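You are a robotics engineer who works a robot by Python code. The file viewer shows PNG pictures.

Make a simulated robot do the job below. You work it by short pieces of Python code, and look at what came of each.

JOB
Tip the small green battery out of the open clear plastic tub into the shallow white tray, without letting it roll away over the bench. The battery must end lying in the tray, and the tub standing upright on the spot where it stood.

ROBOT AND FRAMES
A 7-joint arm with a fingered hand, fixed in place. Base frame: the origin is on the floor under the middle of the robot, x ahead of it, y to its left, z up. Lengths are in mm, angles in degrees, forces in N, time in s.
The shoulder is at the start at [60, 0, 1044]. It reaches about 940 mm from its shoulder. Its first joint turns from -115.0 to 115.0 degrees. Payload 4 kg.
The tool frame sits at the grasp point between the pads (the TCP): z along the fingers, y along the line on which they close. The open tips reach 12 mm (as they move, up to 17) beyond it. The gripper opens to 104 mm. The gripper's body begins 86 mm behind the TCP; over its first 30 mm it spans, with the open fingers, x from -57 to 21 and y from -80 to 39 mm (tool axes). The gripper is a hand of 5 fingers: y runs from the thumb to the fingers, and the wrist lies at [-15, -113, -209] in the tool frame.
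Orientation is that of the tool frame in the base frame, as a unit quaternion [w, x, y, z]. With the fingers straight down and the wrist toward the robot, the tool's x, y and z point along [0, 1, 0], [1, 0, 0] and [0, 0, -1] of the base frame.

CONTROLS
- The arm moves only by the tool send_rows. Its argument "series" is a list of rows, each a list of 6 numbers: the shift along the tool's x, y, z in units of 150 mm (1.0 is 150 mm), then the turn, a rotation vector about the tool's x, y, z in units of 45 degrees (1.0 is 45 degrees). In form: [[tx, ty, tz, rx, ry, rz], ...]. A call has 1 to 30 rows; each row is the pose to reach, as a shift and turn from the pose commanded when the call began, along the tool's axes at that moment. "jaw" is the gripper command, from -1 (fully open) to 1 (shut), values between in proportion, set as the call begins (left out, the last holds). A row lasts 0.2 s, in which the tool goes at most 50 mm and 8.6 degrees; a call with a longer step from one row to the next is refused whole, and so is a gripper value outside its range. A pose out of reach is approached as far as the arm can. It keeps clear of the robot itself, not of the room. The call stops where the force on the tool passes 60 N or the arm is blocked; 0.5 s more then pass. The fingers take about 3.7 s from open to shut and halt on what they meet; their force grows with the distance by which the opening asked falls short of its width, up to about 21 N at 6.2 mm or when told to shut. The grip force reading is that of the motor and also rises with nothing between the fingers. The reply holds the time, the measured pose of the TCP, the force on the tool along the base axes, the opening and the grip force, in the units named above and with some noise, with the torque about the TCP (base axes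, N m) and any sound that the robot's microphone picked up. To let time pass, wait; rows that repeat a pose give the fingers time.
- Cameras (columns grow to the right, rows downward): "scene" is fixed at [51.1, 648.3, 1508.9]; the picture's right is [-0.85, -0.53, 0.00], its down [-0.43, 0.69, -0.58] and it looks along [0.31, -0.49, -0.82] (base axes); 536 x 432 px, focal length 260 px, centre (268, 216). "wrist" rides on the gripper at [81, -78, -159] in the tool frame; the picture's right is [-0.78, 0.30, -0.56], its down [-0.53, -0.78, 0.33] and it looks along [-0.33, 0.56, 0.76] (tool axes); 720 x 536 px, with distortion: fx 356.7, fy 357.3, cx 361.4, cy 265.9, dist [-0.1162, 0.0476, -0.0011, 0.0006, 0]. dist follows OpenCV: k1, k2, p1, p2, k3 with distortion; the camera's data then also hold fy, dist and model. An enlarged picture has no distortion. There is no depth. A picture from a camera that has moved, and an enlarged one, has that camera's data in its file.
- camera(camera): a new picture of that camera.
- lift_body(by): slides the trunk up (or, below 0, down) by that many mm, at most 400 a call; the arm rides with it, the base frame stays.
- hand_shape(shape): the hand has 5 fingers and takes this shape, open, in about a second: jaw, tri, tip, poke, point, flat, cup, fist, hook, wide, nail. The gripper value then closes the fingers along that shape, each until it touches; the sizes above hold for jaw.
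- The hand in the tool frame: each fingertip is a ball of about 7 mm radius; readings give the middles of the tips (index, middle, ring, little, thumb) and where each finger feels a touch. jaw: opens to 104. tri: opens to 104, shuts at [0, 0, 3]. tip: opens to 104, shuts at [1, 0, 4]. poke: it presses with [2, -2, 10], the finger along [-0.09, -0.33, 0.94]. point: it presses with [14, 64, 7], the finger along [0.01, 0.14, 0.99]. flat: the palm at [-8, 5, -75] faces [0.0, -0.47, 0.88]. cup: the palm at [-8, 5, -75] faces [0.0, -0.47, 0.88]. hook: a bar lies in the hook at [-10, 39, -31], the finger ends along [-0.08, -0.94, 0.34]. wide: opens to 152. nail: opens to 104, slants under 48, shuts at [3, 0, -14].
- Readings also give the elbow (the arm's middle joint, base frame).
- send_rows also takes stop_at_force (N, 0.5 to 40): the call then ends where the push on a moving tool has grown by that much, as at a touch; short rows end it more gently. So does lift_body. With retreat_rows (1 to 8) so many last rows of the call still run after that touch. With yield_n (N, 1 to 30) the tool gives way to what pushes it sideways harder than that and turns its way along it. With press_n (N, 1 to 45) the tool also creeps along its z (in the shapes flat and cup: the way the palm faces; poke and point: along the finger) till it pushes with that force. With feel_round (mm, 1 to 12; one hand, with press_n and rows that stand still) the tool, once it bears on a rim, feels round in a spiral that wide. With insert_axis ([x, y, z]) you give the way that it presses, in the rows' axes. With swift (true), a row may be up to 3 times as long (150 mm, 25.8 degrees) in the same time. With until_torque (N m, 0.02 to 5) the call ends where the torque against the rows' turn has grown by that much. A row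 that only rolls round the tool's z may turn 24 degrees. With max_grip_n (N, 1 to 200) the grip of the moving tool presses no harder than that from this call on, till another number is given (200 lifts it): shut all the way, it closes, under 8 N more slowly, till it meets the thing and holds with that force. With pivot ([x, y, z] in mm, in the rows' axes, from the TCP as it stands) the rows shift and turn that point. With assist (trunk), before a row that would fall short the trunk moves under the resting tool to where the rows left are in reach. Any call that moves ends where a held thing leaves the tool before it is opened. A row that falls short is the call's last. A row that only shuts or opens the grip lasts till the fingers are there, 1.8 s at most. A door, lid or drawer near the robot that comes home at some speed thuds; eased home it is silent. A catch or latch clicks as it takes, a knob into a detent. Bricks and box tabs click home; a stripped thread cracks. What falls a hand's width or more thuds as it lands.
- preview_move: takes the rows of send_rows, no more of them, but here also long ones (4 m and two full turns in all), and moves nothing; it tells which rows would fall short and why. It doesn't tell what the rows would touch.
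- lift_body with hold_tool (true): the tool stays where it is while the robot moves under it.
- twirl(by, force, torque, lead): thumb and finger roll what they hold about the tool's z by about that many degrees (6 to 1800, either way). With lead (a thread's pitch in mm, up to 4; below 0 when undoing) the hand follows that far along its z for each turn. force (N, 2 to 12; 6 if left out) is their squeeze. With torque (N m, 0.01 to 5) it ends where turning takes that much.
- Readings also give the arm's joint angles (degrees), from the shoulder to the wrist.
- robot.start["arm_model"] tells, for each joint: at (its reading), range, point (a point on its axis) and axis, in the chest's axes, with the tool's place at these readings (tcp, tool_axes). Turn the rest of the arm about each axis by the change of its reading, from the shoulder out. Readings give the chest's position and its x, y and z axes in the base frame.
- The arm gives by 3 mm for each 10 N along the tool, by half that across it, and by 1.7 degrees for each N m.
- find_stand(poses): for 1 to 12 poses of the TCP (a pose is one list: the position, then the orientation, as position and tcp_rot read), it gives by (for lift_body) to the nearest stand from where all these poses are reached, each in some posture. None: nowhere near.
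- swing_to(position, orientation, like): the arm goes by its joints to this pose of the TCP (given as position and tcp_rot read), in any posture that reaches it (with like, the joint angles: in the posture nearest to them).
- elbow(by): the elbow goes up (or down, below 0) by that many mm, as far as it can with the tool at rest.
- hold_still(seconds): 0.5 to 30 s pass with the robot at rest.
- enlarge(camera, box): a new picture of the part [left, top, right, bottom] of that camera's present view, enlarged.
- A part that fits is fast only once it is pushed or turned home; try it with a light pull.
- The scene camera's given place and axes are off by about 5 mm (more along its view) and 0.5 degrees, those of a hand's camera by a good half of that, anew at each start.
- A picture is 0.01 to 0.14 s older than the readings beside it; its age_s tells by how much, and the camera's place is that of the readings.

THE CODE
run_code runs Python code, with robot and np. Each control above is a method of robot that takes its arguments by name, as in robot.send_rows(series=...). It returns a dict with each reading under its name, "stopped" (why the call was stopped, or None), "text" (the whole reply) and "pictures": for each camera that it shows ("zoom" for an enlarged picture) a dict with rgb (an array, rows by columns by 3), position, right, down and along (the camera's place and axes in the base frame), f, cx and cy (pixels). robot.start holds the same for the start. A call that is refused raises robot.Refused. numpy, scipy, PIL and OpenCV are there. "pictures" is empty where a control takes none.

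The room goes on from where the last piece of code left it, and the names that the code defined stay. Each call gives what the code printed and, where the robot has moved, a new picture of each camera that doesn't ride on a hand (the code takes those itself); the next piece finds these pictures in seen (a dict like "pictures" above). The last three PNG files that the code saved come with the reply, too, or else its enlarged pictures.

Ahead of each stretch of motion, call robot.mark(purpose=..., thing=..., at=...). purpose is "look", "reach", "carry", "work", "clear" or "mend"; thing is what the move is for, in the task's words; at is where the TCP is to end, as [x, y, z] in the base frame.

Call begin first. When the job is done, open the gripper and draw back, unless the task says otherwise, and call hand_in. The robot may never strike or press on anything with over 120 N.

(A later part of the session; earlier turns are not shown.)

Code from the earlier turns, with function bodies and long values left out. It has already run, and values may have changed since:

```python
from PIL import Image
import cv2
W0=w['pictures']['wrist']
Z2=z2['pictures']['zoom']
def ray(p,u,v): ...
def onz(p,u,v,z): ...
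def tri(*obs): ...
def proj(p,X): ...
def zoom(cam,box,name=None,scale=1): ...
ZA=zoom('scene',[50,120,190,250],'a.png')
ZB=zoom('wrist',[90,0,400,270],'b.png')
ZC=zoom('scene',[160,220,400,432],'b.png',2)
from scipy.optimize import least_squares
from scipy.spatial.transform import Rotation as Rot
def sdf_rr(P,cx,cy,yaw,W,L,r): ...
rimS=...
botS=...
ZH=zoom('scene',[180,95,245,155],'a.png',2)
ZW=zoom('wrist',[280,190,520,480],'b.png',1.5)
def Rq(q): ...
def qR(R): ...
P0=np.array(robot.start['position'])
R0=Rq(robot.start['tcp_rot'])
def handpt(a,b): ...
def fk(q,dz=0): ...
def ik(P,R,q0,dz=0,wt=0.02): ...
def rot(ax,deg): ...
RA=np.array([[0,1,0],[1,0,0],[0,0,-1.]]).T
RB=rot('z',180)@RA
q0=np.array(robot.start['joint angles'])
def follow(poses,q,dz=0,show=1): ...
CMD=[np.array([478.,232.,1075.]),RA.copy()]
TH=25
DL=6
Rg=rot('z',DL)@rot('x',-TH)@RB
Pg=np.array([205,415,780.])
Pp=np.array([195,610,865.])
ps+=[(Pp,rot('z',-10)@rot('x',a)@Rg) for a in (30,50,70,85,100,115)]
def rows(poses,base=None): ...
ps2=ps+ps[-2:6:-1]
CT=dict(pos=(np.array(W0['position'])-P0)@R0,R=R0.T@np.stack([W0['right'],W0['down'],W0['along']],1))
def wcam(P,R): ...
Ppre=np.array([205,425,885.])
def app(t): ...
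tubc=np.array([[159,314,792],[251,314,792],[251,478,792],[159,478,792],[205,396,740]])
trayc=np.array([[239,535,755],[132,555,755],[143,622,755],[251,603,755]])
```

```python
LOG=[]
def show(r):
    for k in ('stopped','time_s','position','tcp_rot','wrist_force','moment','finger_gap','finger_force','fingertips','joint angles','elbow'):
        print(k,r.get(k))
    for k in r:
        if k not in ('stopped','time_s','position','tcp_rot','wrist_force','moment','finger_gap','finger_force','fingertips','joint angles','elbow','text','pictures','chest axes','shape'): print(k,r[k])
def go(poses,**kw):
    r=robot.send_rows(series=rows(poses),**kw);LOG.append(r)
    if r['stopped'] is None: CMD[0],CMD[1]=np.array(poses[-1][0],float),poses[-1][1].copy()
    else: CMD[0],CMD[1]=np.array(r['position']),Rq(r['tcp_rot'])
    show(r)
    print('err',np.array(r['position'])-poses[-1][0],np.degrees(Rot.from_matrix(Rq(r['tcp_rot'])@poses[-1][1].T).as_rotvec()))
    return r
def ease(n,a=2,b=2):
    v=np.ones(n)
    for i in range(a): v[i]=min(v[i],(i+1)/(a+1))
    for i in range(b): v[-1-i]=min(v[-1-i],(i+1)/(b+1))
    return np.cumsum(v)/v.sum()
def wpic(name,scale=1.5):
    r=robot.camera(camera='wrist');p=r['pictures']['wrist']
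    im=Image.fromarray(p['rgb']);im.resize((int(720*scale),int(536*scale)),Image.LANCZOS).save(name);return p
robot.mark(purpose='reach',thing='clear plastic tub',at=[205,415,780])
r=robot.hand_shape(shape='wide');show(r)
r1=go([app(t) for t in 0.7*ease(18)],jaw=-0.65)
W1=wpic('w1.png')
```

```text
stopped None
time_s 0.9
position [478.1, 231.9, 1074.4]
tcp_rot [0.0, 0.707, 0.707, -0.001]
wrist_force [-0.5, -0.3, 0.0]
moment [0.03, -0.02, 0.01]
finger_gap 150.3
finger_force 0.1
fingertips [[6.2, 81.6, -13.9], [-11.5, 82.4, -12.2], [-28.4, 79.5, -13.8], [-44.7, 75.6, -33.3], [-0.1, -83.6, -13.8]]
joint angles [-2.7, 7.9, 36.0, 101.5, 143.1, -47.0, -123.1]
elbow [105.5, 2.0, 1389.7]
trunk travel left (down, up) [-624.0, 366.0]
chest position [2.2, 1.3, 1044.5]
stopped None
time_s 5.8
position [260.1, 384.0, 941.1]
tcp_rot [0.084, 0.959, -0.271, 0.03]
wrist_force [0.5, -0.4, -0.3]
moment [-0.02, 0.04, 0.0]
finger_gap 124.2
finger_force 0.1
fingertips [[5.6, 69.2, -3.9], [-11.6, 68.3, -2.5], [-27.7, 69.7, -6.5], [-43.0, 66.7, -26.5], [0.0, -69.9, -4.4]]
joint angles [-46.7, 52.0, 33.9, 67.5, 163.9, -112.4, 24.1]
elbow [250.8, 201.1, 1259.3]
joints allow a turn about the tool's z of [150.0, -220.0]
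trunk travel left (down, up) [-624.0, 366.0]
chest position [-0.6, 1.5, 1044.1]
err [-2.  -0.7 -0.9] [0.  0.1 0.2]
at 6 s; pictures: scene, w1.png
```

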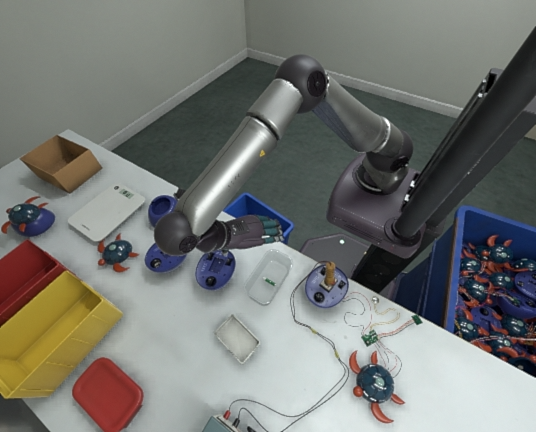

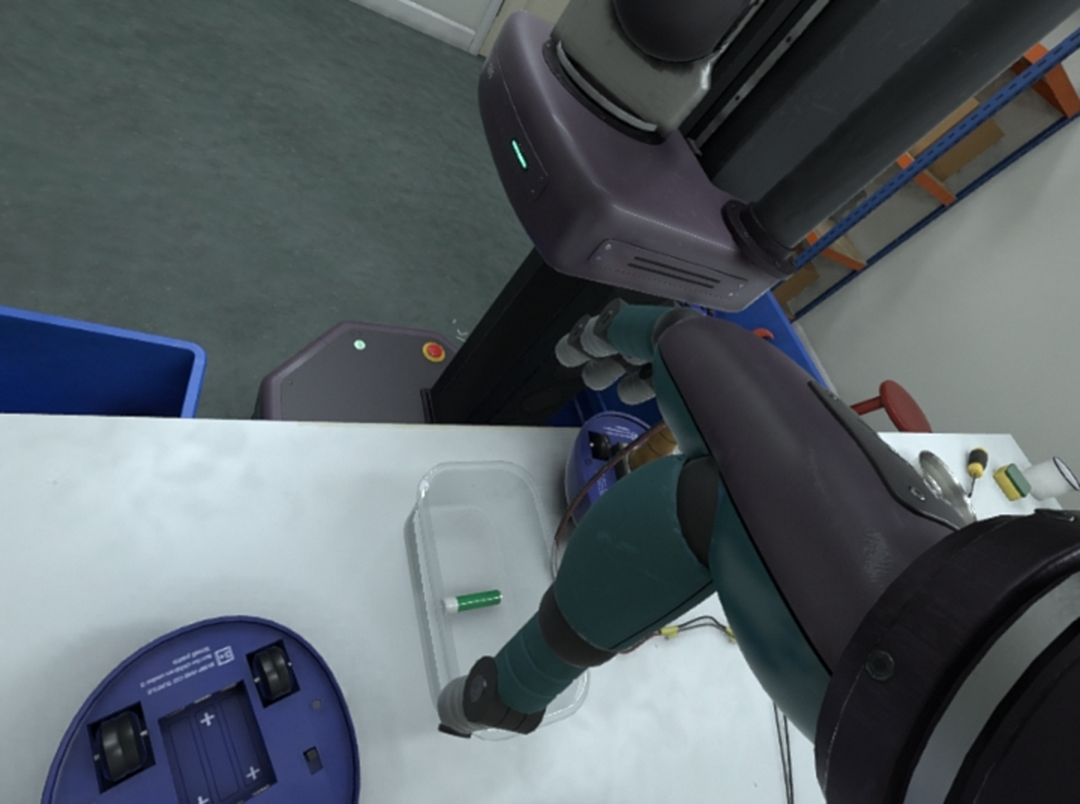

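```python
def zavg(cam,box,name,n=4,lo_=None,gain=2.2,scale=1.5):
    ps=[zoom(cam,box) for i in range(n)]
    m=np.mean([p['rgb'].astype(float) for p in ps],0);p=dict(ps[0]);p['rgb']=m.astype(np.uint8)
    for k in ('position','right','down','along'): p[k]=np.mean([q[k] for q in ps],0)
    mm=m if lo_ is None else (m-lo_)*gain
    im=Image.fromarray(np.clip(mm,0,255).astype(np.uint8));im=im.resize((int(im.width*scale),int(im.height*scale)),Image.LANCZOS);im.save(name)
    # camera data for the scaled picture
    p['f']=p['f']*scale;p['cx']=(p['cx']+.5)*scale-.5;p['cy']=(p['cy']+.5)*scale-.5;p['rgb']=np.array(im)
    return p
V1=zavg('wrist',[240,290,440,500],'a.png',lo_=110,gain=2.0)
V1b=zavg('wrist',[20,400,260,536],'b.png')
SV=zavg('scene',[190,225,310,310],'c.png',scale=2)
```

```text
at 6 s; pictures: a.png, b.png, c.png
```

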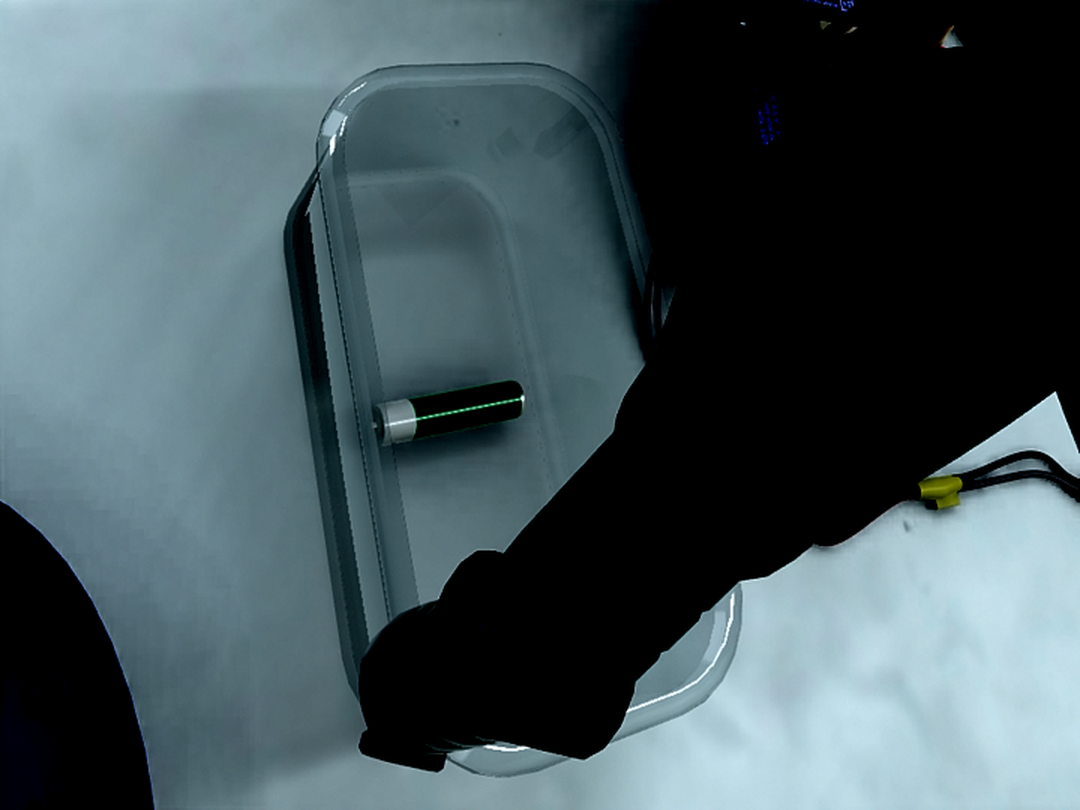

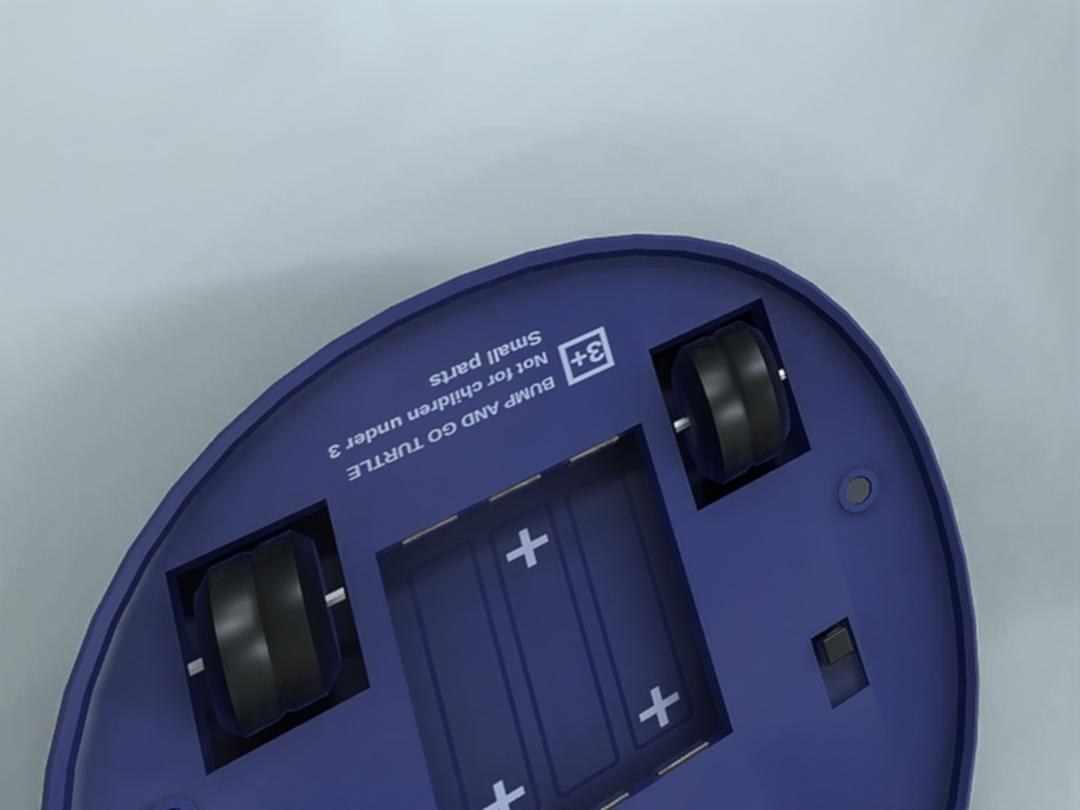

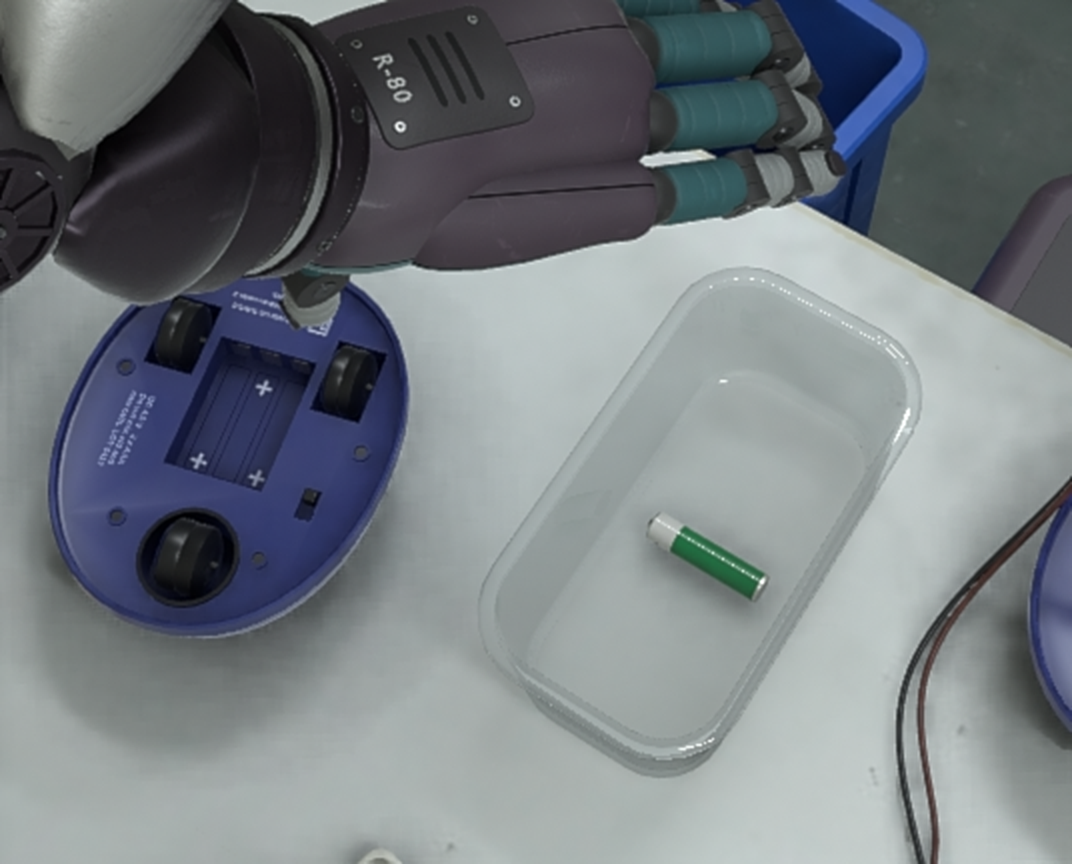

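```python
print('bat+',tri((SV,649,524),(V1,375,425)),'bat-',tri((SV,762,588),(V1,519,398)))
print('plus',tri((SV,264,387),(V1b,527,548)),tri((SV,256,478),(V1b,659,706)),'hole',tri((SV,361,453),(V1b,858,490)),'bay',tri((SV,315,363),(V1b,641,423)),tri((SV,262,490),(V1b,733,731)))
rim1=np.array([(470,62),(400,65),(360,78),(330,105),(317,145),(325,230),(345,360),(365,480),(385,600),(460,767),(500,777),(540,770),(630,735),(700,705),(730,665),(742,615),(545,65),(590,90),(615,125),(635,195)])
def f(x):
    cx,cy,yaw,W,L,r,zr=x
    a=sdf_rr(np.array([onz(Z2,*p,zr) for p in rimS]),cx,cy,yaw,W,L,r)
    b=sdf_rr(np.array([onz(V1,*p,zr) for p in rim1]),cx,cy,yaw,W,L,r)
    return np.r_[a,b]
r=least_squares(f,[200,400,0,85,150,20,790]);print(r.x,np.degrees(r.x[2]),r.fun)
# wire by epipolar matching
ws=np.array([(742,172),(710,170),(680,188),(660,215),(635,245),(603,280),(584,320),(586,370),(595,405)])/2
wi=np.concatenate([np.linspace(ws[i],ws[i+1],20) for i in range(len(ws)-1)])
for p in [(665,425),(630,448),(595,478),(570,510),(557,545),(555,575)]:
    c=[tri((ZC,*q),(W1,p[0]/1.5,p[1]/1.5)) for q in wi];b=min(c,key=lambda t:t[1][0]);print(p,b)
```

```text
bat+ (array([223.6, 395.7, 755.5]), [5.8, 5.8]) bat- (array([179.7, 395.3, 755.8]), [5.1, 5.1])
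plus (array([359.6, 430.3, 767.8]), [4.8, 4.8]) (array([340.8, 458.3, 767.9]), [4.9, 4.9]) hole (array([311.4, 435.8, 782.4]), [5.1, 5.1]) bay (array([344.5, 417.4, 782.2]), [5.4, 5.4]) (array([331.5, 464.1, 780.9]), [4.6, 4.6])
[201.7 395.1  -0.   90.4 163.7  25.1 803.2] -0.2741148422752257 [-4.  -1.2  1.3  0.8 -0.1 -0.3  0.7  1.8  3.   4.3  4.7  4.9  4.3  2.9
  1.6  0.1 -0.6 -0.1  0.  -1.3 -4.7 -6.3 -5.7 -5.8 -5.8  6.   5.5  3.7
  2.3  0.5 -0.1 -0.2 -0.7 -1.1 -5.5 -5.8 -5.1 -5.2 -4.3 -1.6  1.5  5.6
  4.8  3.1  1.7]
(665, 425) (array([ 80. , 311.1, 866.8]), [0.1, 0.1])
(630, 448) (array([ 96.1, 317.5, 842.2]), [0.1, 0.1])
(595, 478) (array([104.3, 324.9, 805.9]), [0.1, 0.1])
(570, 510) (array([110.8, 338.2, 774.4]), [0.2, 0.2])
(557, 545) (array([118. , 360.1, 755.6]), [0.3, 0.3])
(555, 575) (array([121.7, 381.2, 747.9]), [0.2, 0.2])
at 6 s; pictures: none, as the robot has not moved
```

```python
r2=go([app(t) for t in 0.7+0.3*ease(9)])
W2=wpic('w2.png')
V2=zavg('wrist',[150,250,460,490],'a.png',lo_=60,gain=1.5)
SH2=zavg('scene',[230,225,340,330],'c.png',scale=2)
```

```text
stopped None
time_s 7.9
position [205.1, 425.5, 883.3]
tcp_rot [0.147, 0.726, -0.652, 0.161]
wrist_force [0.3, -0.2, 0.1]
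moment [0.02, -0.02, 0.01]
finger_gap 124.2
finger_force 0.0
fingertips [[5.6, 69.2, -3.9], [-11.6, 68.3, -2.5], [-27.7, 69.7, -6.5], [-43.0, 66.7, -26.5], [0.0, -69.9, -4.4]]
joint angles [-38.6, 68.4, 57.1, 64.9, 160.5, -98.6, 91.0]
elbow [314.3, 201.1, 1172.7]
joints allow a turn about the tool's z of [90.0, -30.0]
trunk travel left (down, up) [-624.0, 366.0]
chest position [-0.3, 1.6, 1043.7]
err [ 0.1  0.5 -1.7] [-0.2  0.2  0.1]
at 8 s; pictures: scene, w2.png, a.png, c.png
```

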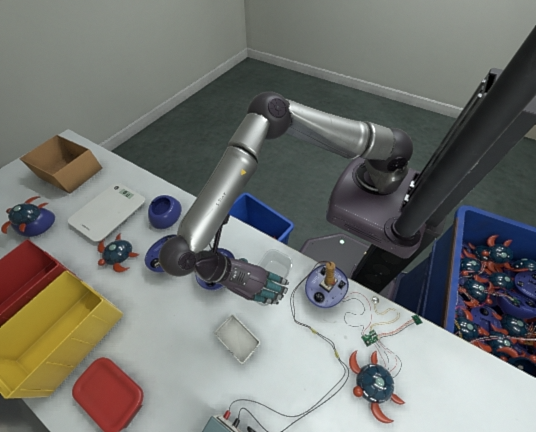

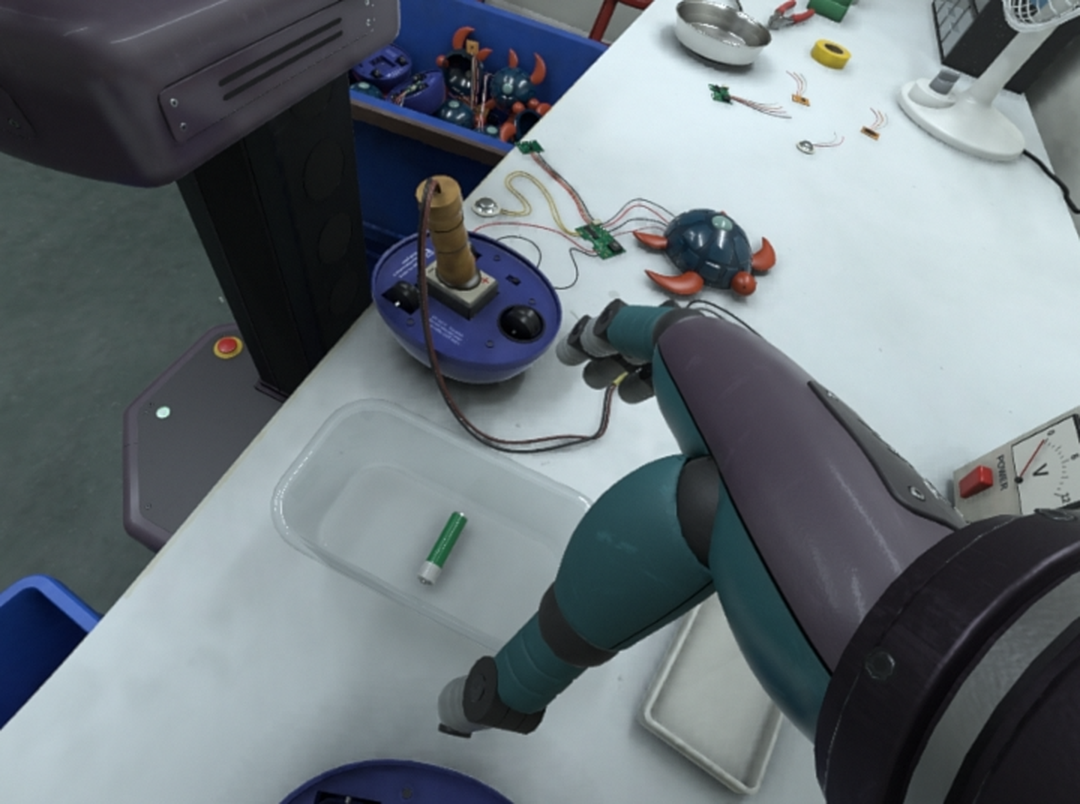

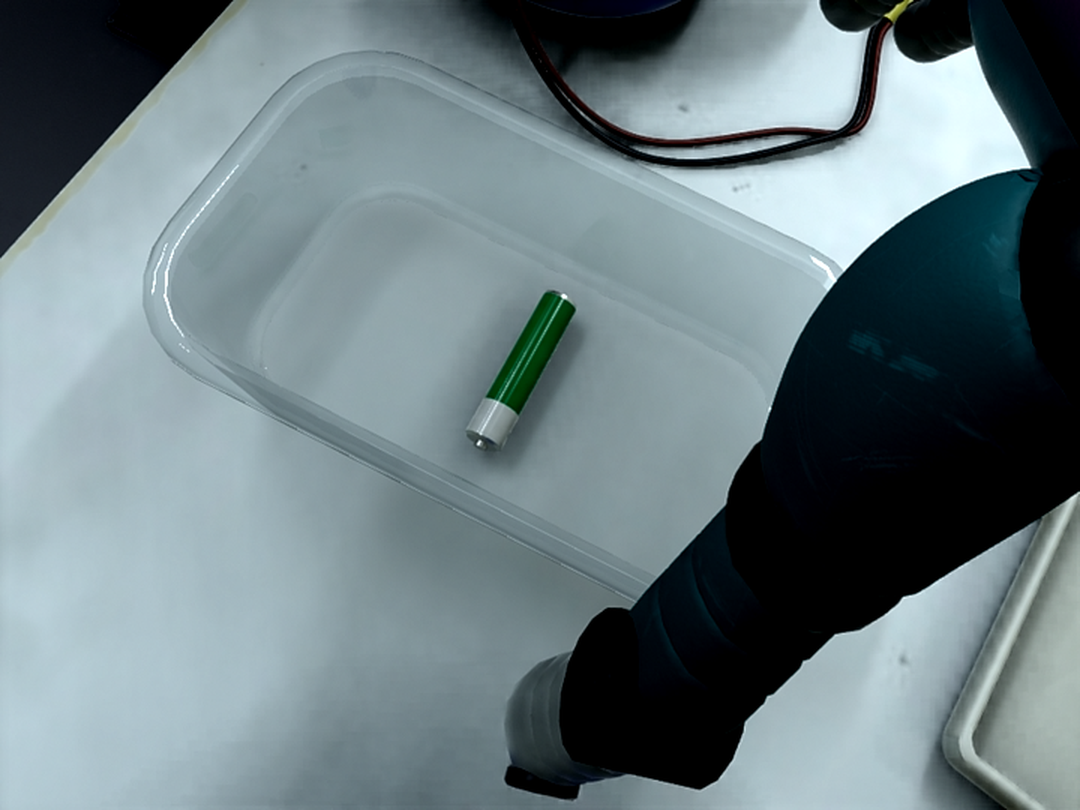

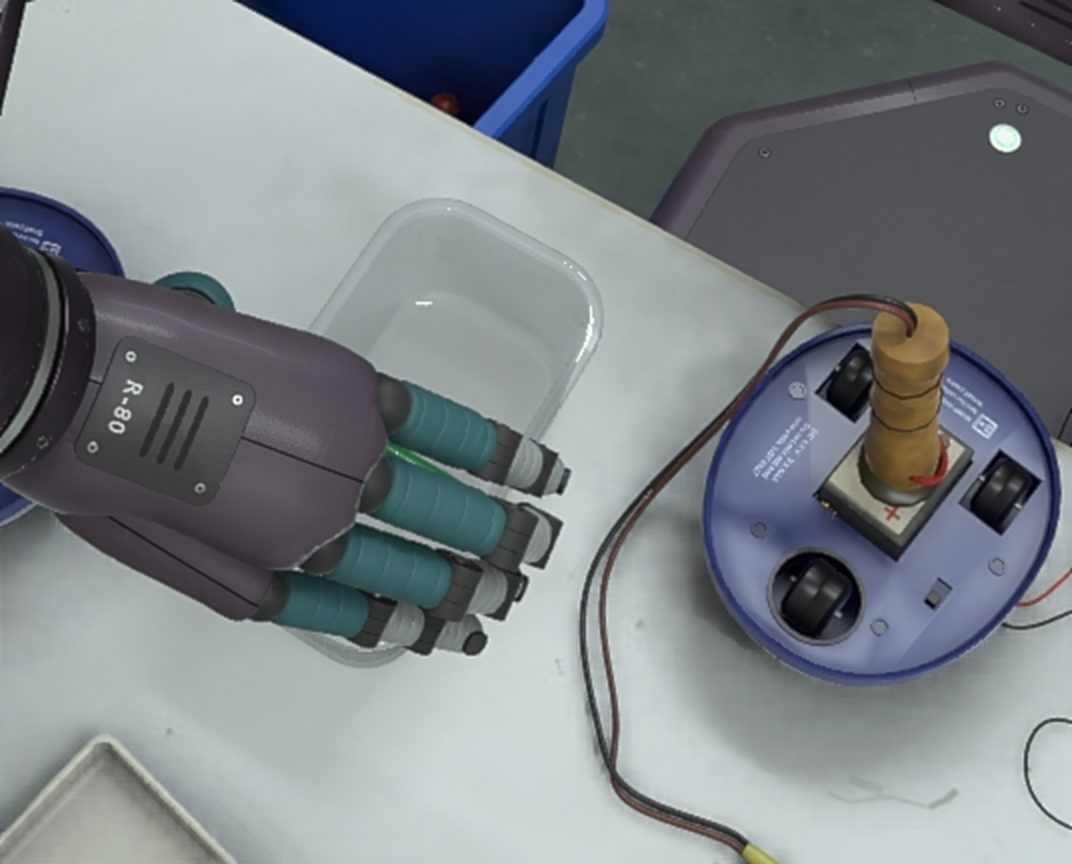

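```python
V2t=zavg('wrist',[400,385,560,536],'a.png')
ST=zavg('scene',[200,305,280,372],'b.png',scale=2)
def pose(r): return np.array(r['position']),Rq(r['tcp_rot'])
def adj(p,x):
    A=np.stack([p['right'],p['down'],p['along']],1);d=dict(p)
    d['position']=np.array(p['position'])+A@x[:3]
    B=A@Rot.from_rotvec(np.radians(x[3:6])).as_matrix();d['right'],d['down'],d['along']=B.T;return d
def isS(p): return abs(p['position'][2]-1508.9)<1
def s15(u,v): return ((u+.5)/1.5-.5,(v+.5)/1.5-.5)
def s2(u,v): return ((u+.5)/2-.5,(v+.5)/2-.5)
PT={'corner':(1,[(ZA,97,31),(ZB,642,127)]),'box1':(1,[(ZA,210,159),(ZB,502,212)]),'box2':(1,[(ZA,101,245),(ZB,368,107)]),'speck':(1,[(ZA,157,256.5),(ZB,355,155.5)]),
'T':(0,[(ZA,256,225.5),(ZB,401.5,247.5)]),'spot':(0,[(ZA,265,308),(ZB,260,255)]),'boxtop':(0,[(ZA,165,97),(ZB,548,139)]),
'A':(1,[(SH2,640,624),(V2,683,108)]),'B':(1,[(Z2,*s2(738,793)),(V2,741,187)]),'C':(1,[(SH2,169,732),(V2,903,660)]),
'D':(1,[(Z2,*s2(903,244)),(V2,263,63),(V1,499,34)]),'E':(1,[(Z2,*s2(772,292)),(V2,303,168),(V1,456,122)]),
'led':(0,[(SH2,1005,138),(W1,*s15(360,345)),(W2,*s15(163,412))]),
'bat+':(0,[(SV,649,524),(V1,375,425),(V2,480,444)]),
'p1':(0,[(SV,264,387),(V1b,527,548)]),'p2':(0,[(SV,256,478),(V1b,659,706)]),'hole':(0,[(SV,361,453),(V1b,858,490),(W2,*s15(408,793))]),
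'redplus':(0,[(SH2,892,514),(W2,*s15(485,281))]),'spk':(0,[(ZC,*s2(926,325)),(W2,*s15(486,206))]),'tur':(0,[(ZC,*s2(943,659)),(W2,*s15(720,222))])}
def toolpose(p):
    A=np.stack([p['right'],p['down'],p['along']],1);R=A@CT['R'].T;return np.array(p['position'])-R@CT['pos'],R
TP0,TP1,TP2=toolpose(ZW),toolpose(V1),toolpose(V2)
# hand points: (prior in tool frame or None, obs (cam,pose,u,v))
HP={'thumb':([0,-59,2],[(ZH,TP0,*s2(783,700)),(ZW,TP0,*s15(293,698))]),'index':([6.2,58.3,2.8],[(ZH,TP0,*s2(266,511)),(ZW,TP0,*s15(452,166))]),
'ring':([-27.8,58.5,0.2],[(ZH,TP0,*s2(379,409)),(ZW,TP0,*s15(562,235))])}
for i,(a,b) in enumerate(zip([(473,19),(515,101),(400,127),(357,44)],[(237,400),(200,488),(93,447),(131,356)])):
    HP['s%d'%i]=(None,[(SV,TP1,*a),(SH2,TP2,*b)])
def bundle():
    x0=np.r_[np.zeros(12),745,np.concatenate([tri(*o)[0] for _,o in PT.values()]),np.concatenate([p if p is not None else [0,0,-110] for p,_ in HP.values()])]
    def f(x,v=False):
        res=[x[:3]/[5,5,8],x[3:6]/.5,x[6:9]/[3,3,4],x[9:12]/.3];k=13
        for n,(pl,o) in PT.items():
            X=x[k:k+3];k+=3;rr=[]
            for p,u,w_ in o:
                rr.append((proj(adj(p,x[:6] if isS(p) else x[6:12]),X)[0]-[u,w_])/p['f']/(0.001 if isS(p) else 0.002))
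            if pl: rr.append([(X[2]-x[12])/.5])
            res+=rr
            if v: print(n,X,np.concatenate(rr))
        for n,(pr,o) in HP.items():
            X=x[k:k+3];k+=3;rr=[]
            for p,(P,R),u,w_ in o:
                rr.append((proj(adj(p,x[:6] if isS(p) else x[6:12]),P+R@X)[0]-[u,w_])/p['f']/(0.001 if isS(p) else 0.003))
            if pr is not None: rr.append((X-pr)/0.8)
            res+=rr
            if v: print(n,X,np.concatenate(rr))
        return np.concatenate(res)
    r=least_squares(f,x0);f(r.x,True)
    sd=np.sqrt(np.diag(np.linalg.inv(r.jac.T@r.jac)))
    print(np.round(r.x[:13],2).tolist(),np.round(sd[:13],2).tolist());return r.x[:13]
XB=bundle()
def C(p): return adj(p,XB[:6] if isS(p) else XB[6:12])
rim2=np.array([(370,51),(320,60),(280,88),(230,150),(180,212),(152,252),(143,295),(152,335),(180,366),(270,415),(400,483),(520,543),(620,595),(420,60),(520,108),(620,155),(720,201),(810,245)])
def f(x):
    cx,cy,yaw,W,L,r,zr=x
    return np.concatenate([sdf_rr(np.array([onz(C(c),*p,zr) for p in ps_]),cx,cy,yaw,W,L,r) for c,ps_ in ((Z2,rimS),(V1,rim1),(V2,rim2))])
r=least_squares(f,[200,400,0,85,150,20,790]);print(r.x,np.degrees(r.x[2]),r.fun);TUB=r.x
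```

```text
corner [1389.6  248.8  754.3] [ 0.   0.1  0.2 -0.1  0. ]
box1 [1039.7  332.7  754.3] [ 0.2  0.3  0.4 -0.4  0. ]
box2 [1028.9  489.6  754.3] [ 0.1  0.1  0.1 -0.1 -0. ]
speck [960.1 466.7 754.3] [-0.1 -0.2 -0.2  0.1 -0. ]
T [881.7 382.8 773. ] [-0. -0. -0.  0.]
spot [779.9 455.8 772.3] [-0.1 -0.1 -0.   0.1]
boxtop [1039.2  334.   853.1] [-0.1 -0.1 -0.2  0.1]
A [102.1 393.3 754.3] [-0.2  0.2 -0.2 -0.2  0. ]
B [118.9 421.2 754.3] [-0.2 -0.   0.  -0.2 -0.1]
C [222.  510.6 754.3] [-0.1 -0.1  0.1 -0.1 -0. ]
D [151.2 272.7 754.4] [ 0.4  0.3 -0.6  0.3  0.3  0.4  0.1]
E [174.7 303.1 754.3] [-0.2  0.1 -0.2 -0.5 -0.2  0.3 -0. ]
led [  80.2 -183.4  264.2] [-0.   0.   0.2 -1.   0.5  0.6]
bat+ [223.2 390.1 765.6] [ 0.7 -0.9 -0.5  0.7  0.4 -0.2]
p1 [357. 425. 784.] [-0.3  0.1  0.  -0.2]
p2 [338.8 452.3 783.8] [ 0.1 -0.  -0.   0. ]
hole [310.1 430.4 795.9] [-0.1  0.   0.2  0.5 -0.5 -0.2]
redplus [ 43.4 333.7 808.5] [-0.2  0.2 -0.2 -0.2]
spk [-88.7 272.8 757.6] [-0.2  0.4 -0.4 -0.4]
tur [-152.   471.2  793.2] [ 0.3 -0.3  0.5  0.6]
thumb [  0.3 -59.4   1.7] [ 0.6  0.6  0.5 -0.6  0.4 -0.5 -0.3]
index [ 6.3 58.   3.1] [-0.4 -0.1  0.4  0.1  0.1 -0.4  0.4]
ring [-27.5  58.2   0.8] [-0.3 -0.6  0.2  0.2  0.4 -0.3  0.7]
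s0 [   0.2   -1.3 -113.9] [-0.1 -0.   0.1  0.1]
s1 [ -23.9   -1.3 -113.7] [ 0.2  0.  -0.1 -0.1]
s2 [ -23.9  -27.6 -128.8] [ 0.2  0.  -0.1 -0.1]
s3 [   0.5  -28.1 -127.9] [-0.1 -0.   0.1  0.1]
[4.08, -5.23, 0.83, 0.43, 0.26, 0.22, 1.94, -2.45, -3.56, 0.14, 0.27, 0.2, 754.3] [1.78, 1.6, 1.47, 0.12, 0.12, 0.12, 0.66, 0.72, 1.0, 0.11, 0.11, 0.14, 1.73]
[201.2 389.7  -0.   90.6 162.   26.6 811.9] -0.0615906746832961 [ 0.5  0.6  0.1 -0.7 -1.4 -1.2 -0.1 -0.2 -0.1  0.  -0.1  0.3 -0.1 -0.5
 -0.5 -0.7 -0.4  0.4  0.8 -0.3 -1.  -0.5 -0.1  0.   0.2  0.9  0.6 -0.2
  0.1  0.1  0.7  0.9  0.6  0.4  0.2 -0.1 -0.1 -0.1  0.3  0.6  0.8  0.6
  0.8  0.4 -0.1 -0.2  0.1 -0.4 -0.7 -0.8 -0.4 -0.3 -0.1 -0.3 -0.   0.3
  0.1  0.3 -0.  -0.2 -0.1  0.3 -0. ]
at 8 s; pictures: a.png, b.png
```

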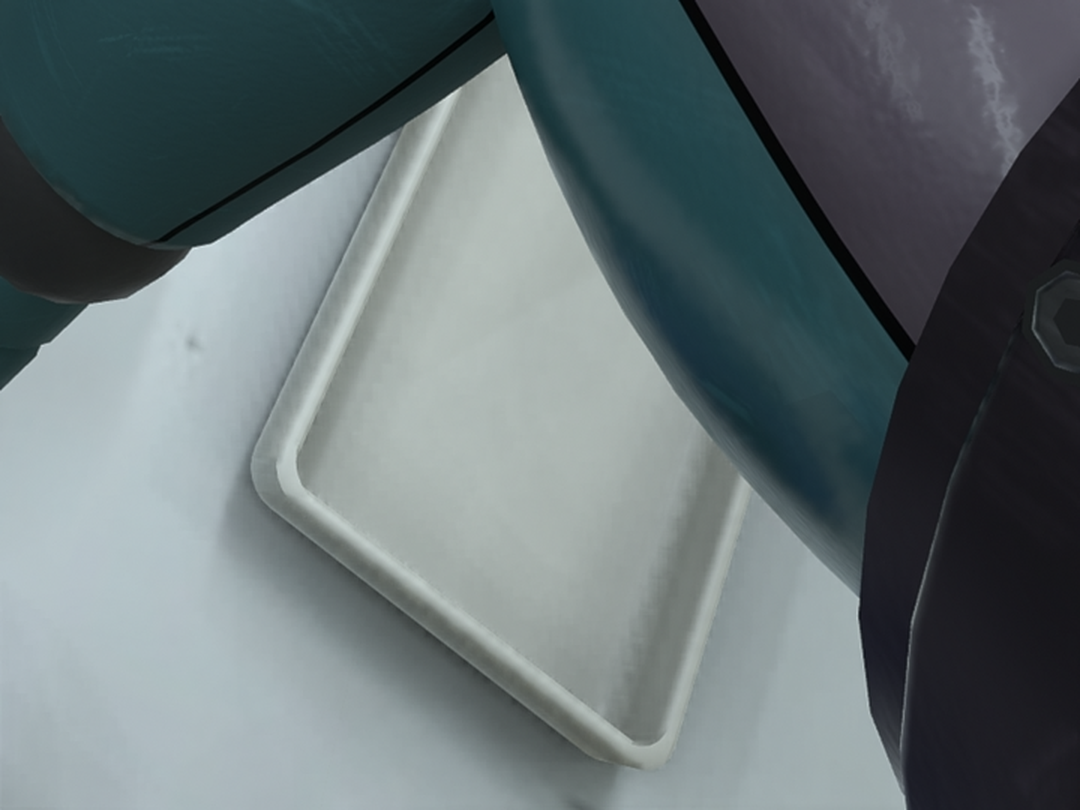

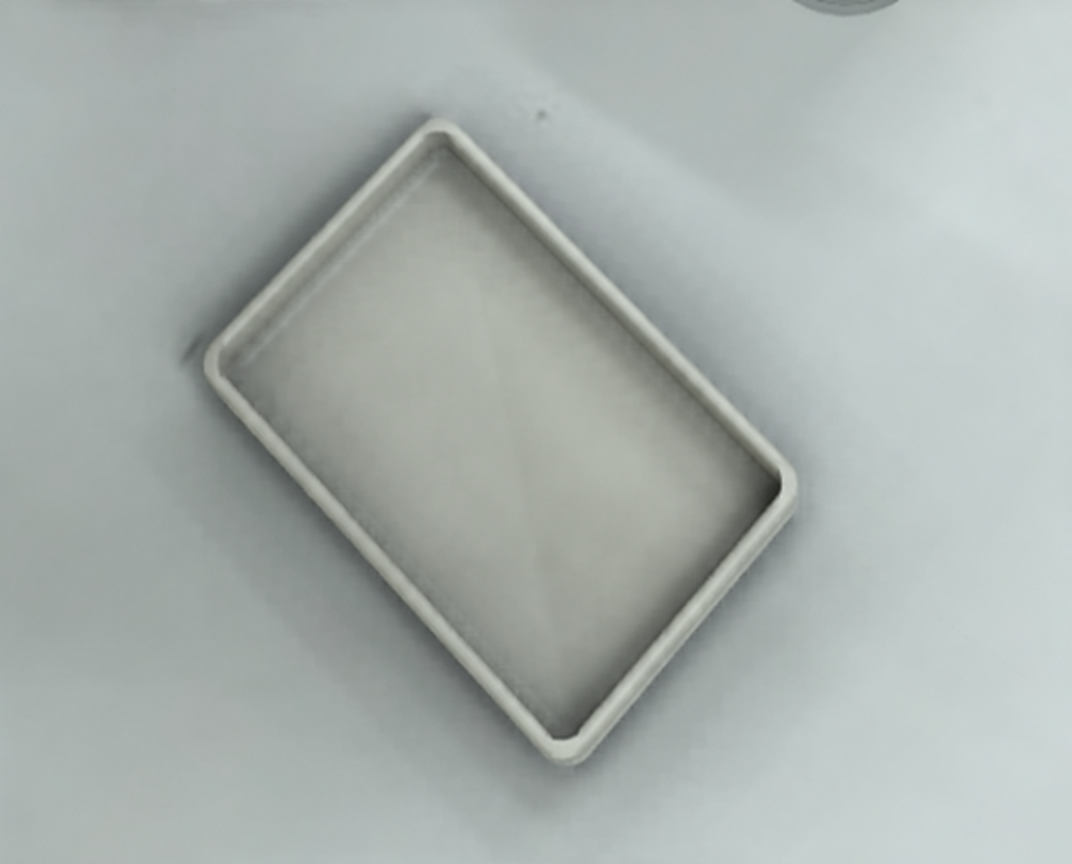

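```python
H=XB[12]
print(tri((C(ST),440,124),(C(V2t),287,477)),tri((C(ST),212,363),(C(V2t),650,757)))
print('tray foot',onz(C(V2t),251,472,H+1))
for h in (14,17):
    tc=np.array([onz(C(ST),*p,H+h) for p in [(440,124),(789,484),(566,748),(212,363)]]);print(tc,tc.mean(0),np.linalg.norm(tc-np.roll(tc,1,0),axis=1),np.degrees(np.arctan2(*(tc[0]-tc[1]+tc[3]-tc[2])[[1,0]])))
print('shellL',[onz(C(SV),*p,799) for p in [(409,410),(395,480),(360,545),(300,605),(220,636),(385,320),(50,500)]])
print('probe top',tri((C(SH2),911,335),(C(W2),*s15(438,187))))
print('shellR',[onz(C(SH2),*p,799) for p in [(702,510),(725,600),(800,668),(750,385)]])
print('bat-',tri((C(SV),762,588),(C(V1),519,398),(C(V2),561,301)))
def fb(x): return sdf_rr(np.array([onz(C(Z2),*p,H+2) for p in botS[:6]]+[onz(C(V1),*p,H+2) for p in [(285,240),(300,380),(325,560),(342,660)]]),TUB[0],TUB[1],0,*x)
r=least_squares(fb,[70,140,20]);print(r.x,r.fun)
print('inner floor',[onz(C(V2),*p,H+6) for p in [(300,262),(390,197),(500,246),(650,322),(262,345)]])
print('inner rim',[onz(C(V2),*p,812) for p in [(240,182),(500,127),(700,221)]])
```

```text
(array([236. , 526.3, 769.4]), [0.5, 0.5]) (array([247.8, 589.2, 768.5]), [0.3, 0.3])
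tray foot [235.9 525.3 755.3]
[[235.9 525.8 768.3]
 [134.3 545.6 768.3]
 [145.8 607.6 768.3]
 [247.6 589.  768.3]] [190.9 567.  768.3] [ 64.2 103.5  63.  103.5] -10.705341742911475
[[235.2 526.3 771.3]
 [134.  546.  771.3]
 [145.4 607.8 771.3]
 [246.8 589.2 771.3]] [190.3 567.3 771.3] [ 64.  103.1  62.8 103.1] -10.705341742911475
shellL [array([304.5, 410.6, 799. ]), array([293.9, 433. , 799. ]), array([290.4, 456.9, 799. ]), array([294.7, 482.7, 799. ]), array([309.8, 503.9, 799. ]), array([331. , 387.9, 799. ]), array([384.8, 497.4, 799. ])]
probe top (array([ 63.1, 308.2, 882.6]), [0.8, 0.8])
shellR [array([ 99.2, 362.2, 799. ]), array([ 78.6, 385.8, 799. ]), array([ 47.6, 392.9, 799. ]), array([105.5, 312.5, 799. ])]
bat- (array([179.8, 390.2, 765.3]), [0.3, 0.6, 0.9])
[ 72.  142.8  23.5] [ 0.4 -0.4  0.   0.1  0.2 -0.5 -0.4  0.2  0.4 -0.1]
inner floor [array([201.2, 321.5, 760.3]), array([173.5, 332. , 760.3]), array([172.4, 366.8, 760.3]), array([173.2, 414.8, 760.3]), array([224.7, 326.2, 760.3])]
inner rim [array([204.8, 316.4, 812. ]), array([163.4, 361.5, 812. ]), array([163.1, 417.2, 812. ])]
at 8 s; pictures: none, as the robot has not moved
```

```python
Pg=np.array([201.2,408,802.])
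robot.mark(purpose='reach',thing='clear plastic tub',at=Pg.tolist())
Pa=CMD[0].copy()
r3=go([(Pa+(Pg-Pa)*np.array([min(1,2*t),t,t]),Rg) for t in ease(7,1,3)])
W3=wpic('w3.png')
SH3=zavg('scene',[225,235,315,320],'c.png',scale=2)
P,R=pose(r3);print(np.array(r3['fingertips'])@R.T+P)
```

```text
stopped None
time_s 9.8
position [200.2, 406.8, 801.0]
tcp_rot [0.147, 0.726, -0.652, 0.16]
wrist_force [-0.8, -1.1, -0.9]
moment [-0.03, -0.01, 0.02]
finger_gap 124.2
finger_force 0.0
fingertips [[5.6, 69.2, -3.9], [-11.6, 68.3, -2.5], [-27.7, 69.7, -6.5], [-43.0, 66.7, -26.5], [0.0, -69.9, -4.4]]
joint angles [-34.0, 79.9, 64.2, 69.6, 147.3, -93.1, 94.3]
elbow [345.8, 194.8, 1107.2]
joints allow a turn about the tool's z of [90.0, -280.0]
trunk travel left (down, up) [-624.0, 366.0]
chest position [-0.3, 1.5, 1043.6]
err [-1.  -1.2 -1. ] [-0.1  0.3  0.1]
[[131.8 396.1 807.2]
 [131.  411.1 798.7]
 [127.9 427.1 795.5]
 [128.6 449.6 807.1]
 [269.5 416.1 804.6]]
at 10 s; pictures: scene, w3.png, c.png
```

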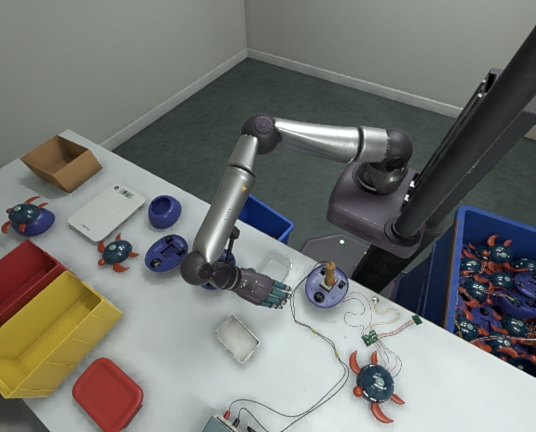

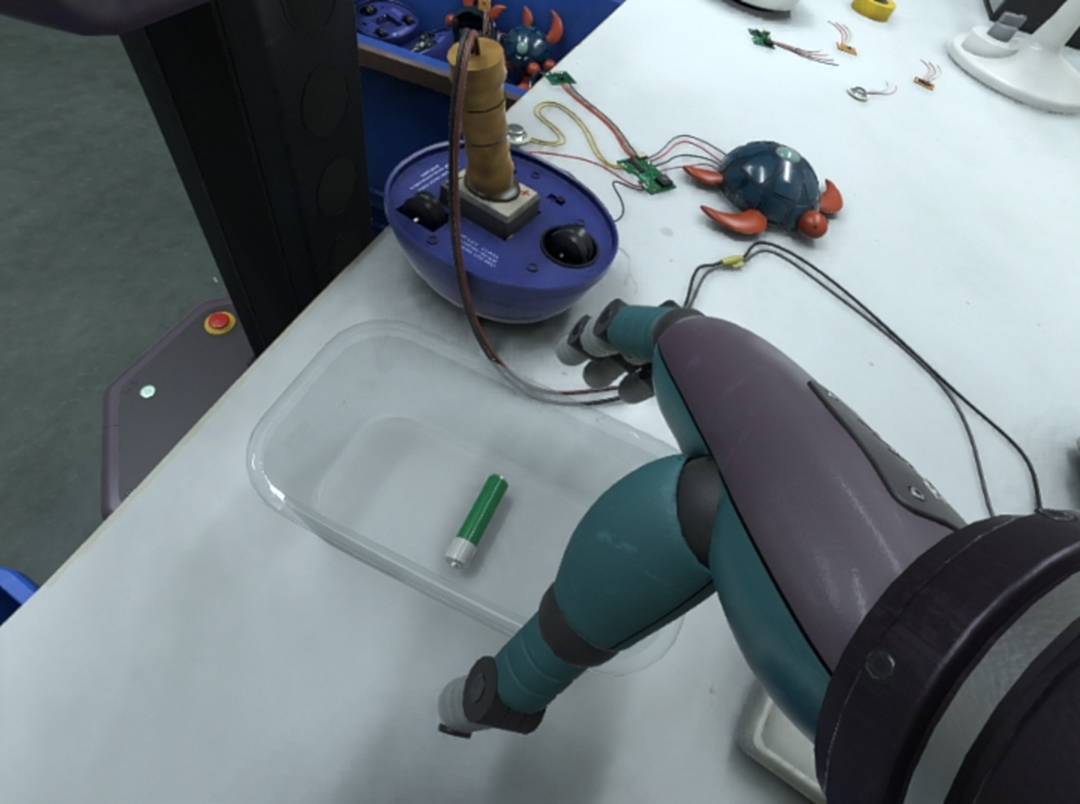

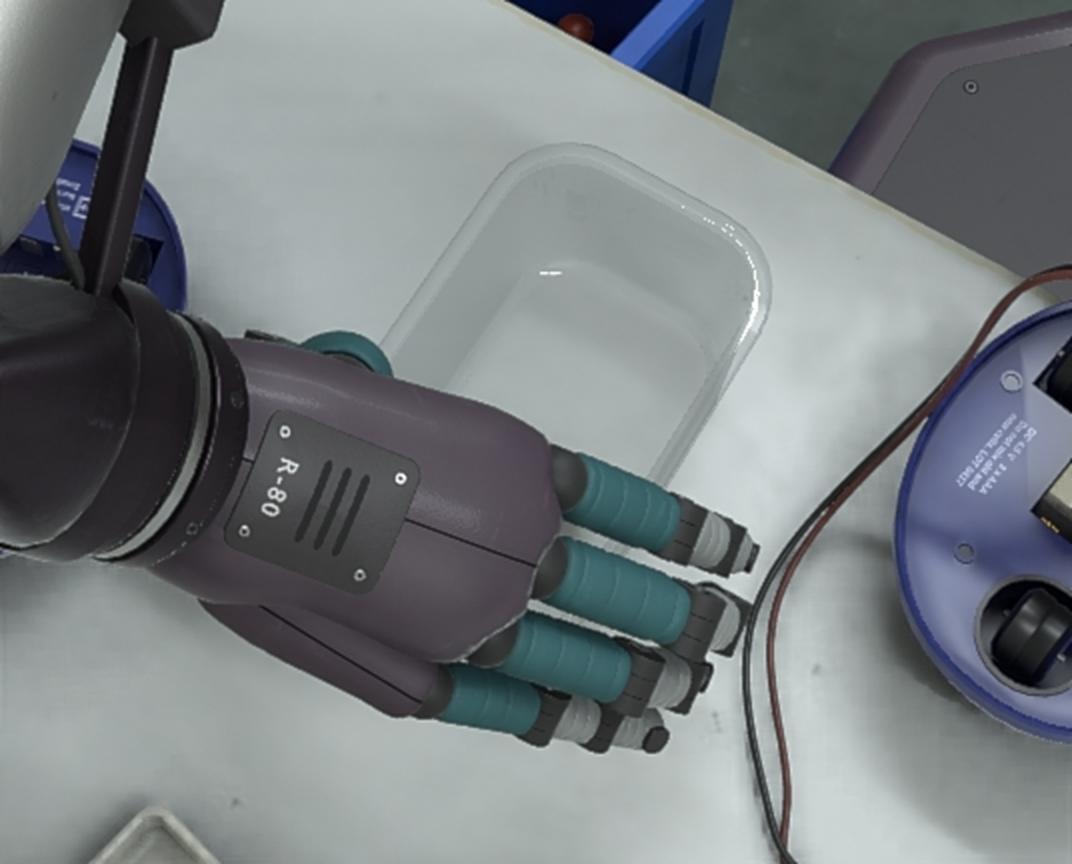

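```python
def rr_pts(W,L,r,z,n=8):
    o=[]
    for k,(sx,sy) in enumerate([(1,1),(-1,1),(-1,-1),(1,-1)]):
        for a in np.linspace(k*90,k*90+90,n): o.append([sx*(W/2-r)+r*np.cos(np.radians(a)),sy*(L/2-r)+r*np.sin(np.radians(a)),z])
    o=np.array(o+[o[0]]);return np.concatenate([np.linspace(o[i],o[i+1],max(2,int(np.linalg.norm(o[i+1]-o[i])/2)),endpoint=False) for i in range(len(o)-1)])
RIM=rr_pts(90.6,162,26.6,0);BOT=rr_pts(72,142.8,23.5,-55.5)
T0=np.array([TUB[0],TUB[1],TUB[6]])
TRC=np.array([190.8,567,769.5]);TRAY=rr_pts(103.5,63.6,3,0)@rot('z',-10.7).T+TRC
def overlay(p,curves,name):
    im=p['rgb'].copy()
    for c in curves:
        for u,v in proj(C(p),c)[::2]:
            if abs(u)<5000 and abs(v)<5000: cv2.circle(im,(int(round(u)),int(round(v))),1,(255,0,0),-1)
    Image.fromarray(im).save(name)
V3=zavg('wrist',[150,200,480,470],'a.png',lo_=50,gain=1.5)
overlay(V3,[RIM+T0,BOT+T0,TRAY],'a.png')
e=sdf_rr(np.array([onz(C(W3),*s15(*p),TUB[6]) for p in [(247,460),(380,320),(300,377),(400,581),(560,394),(640,671),(283,516)]]),*TUB[:6]);print(e)
if abs(e).max()<3.5:
    r4=go([(Pg,Rg)],jaw=1,max_grip_n=10)
    print(r4['text'])
    V4=zavg('wrist',[150,200,480,470],'b.png',lo_=50,gain=1.5)
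    overlay(V4,[RIM+T0,BOT+T0],'b.png')
    P,R=pose(r4);print(np.array(r4['fingertips'])@R.T+P)
```

```text
[-2.7 -1.1 -3.3  0.3 -0.5  0.4 -0.5]
stopped None
time_s 12.4
position [198.7, 407.4, 802.9]
tcp_rot [0.147, 0.726, -0.652, 0.16]
wrist_force [-0.9, 0.1, 2.5]
moment [0.08, -0.05, 0.02]
finger_gap 88.1
finger_force 10.2
fingertips [[6.4, 49.2, 4.5], [-11.1, 42.4, 4.9], [-26.6, 40.7, 0.5], [-42.2, 41.6, -12.1], [0.2, -56.5, 2.4]]
joint angles [-34.0, 79.8, 64.2, 69.6, 147.4, -93.1, 94.3]
elbow [345.1, 191.0, 1105.3]
mean force [-0.06, 0.07, 0.26]
touch [[6.9, 43.8, -0.7], [-10.5, 37.0, 3.8], [-25.5, 35.2, -0.5], None, [0.0, -47.8, -9.7]]
joints allow a turn about the tool's z of [90.0, -280.0]
trunk travel left (down, up) [-624.0, 366.0]
chest position [-0.4, 1.4, 1043.6]
err [-2.5 -0.6  0.9] [-0.1  0.3  0.1]
time_s: 12.4
position: [198.7, 407.4, 802.9]
tcp_rot: [0.147, 0.726, -0.652, 0.16]
wrist_force: [-0.9, 0.1, 2.5]
mean force: [-0.06, 0.07, 0.26]
moment: [0.08, -0.05, 0.02]
finger_gap: 88.1
finger_force: 10.2
shape: wide
fingertips: [[6.4, 49.2, 4.5], [-11.1, 42.4, 4.9], [-26.6, 40.7, 0.5], [-42.2, 41.6, -12.1], [0.2, -56.5, 2.4]]
touch: [[6.9, 43.8, -0.7], [-10.5, 37.0, 3.8], [-25.5, 35.2, -0.5], -, [0.0, -47.8, -9.7]]
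joint angles: [-34.0, 79.8, 64.2, 69.6, 147.4, -93.1, 94.3]
elbow: [345.1, 191.0, 1105.3]
joints allow a turn about the tool's z of: [90.0, -280.0]
trunk travel left (down, up): [-624.0, 366.0]
chest position: [-0.4, 1.4, 1043.6]
chest axes: [[1.0, 0.0, -0.0011], [0.0, 1.0, -0.0022], [0.0011, 0.0022, 1.0]]
[[150.6 394.5 801.8]
 [155.7 410.8 794. ]
 [155.6 426.8 791.4]
 [152.7 446.1 796.2]
 [255.  412.2 800.5]]
at 12 s; pictures: scene, a.png, b.png
```

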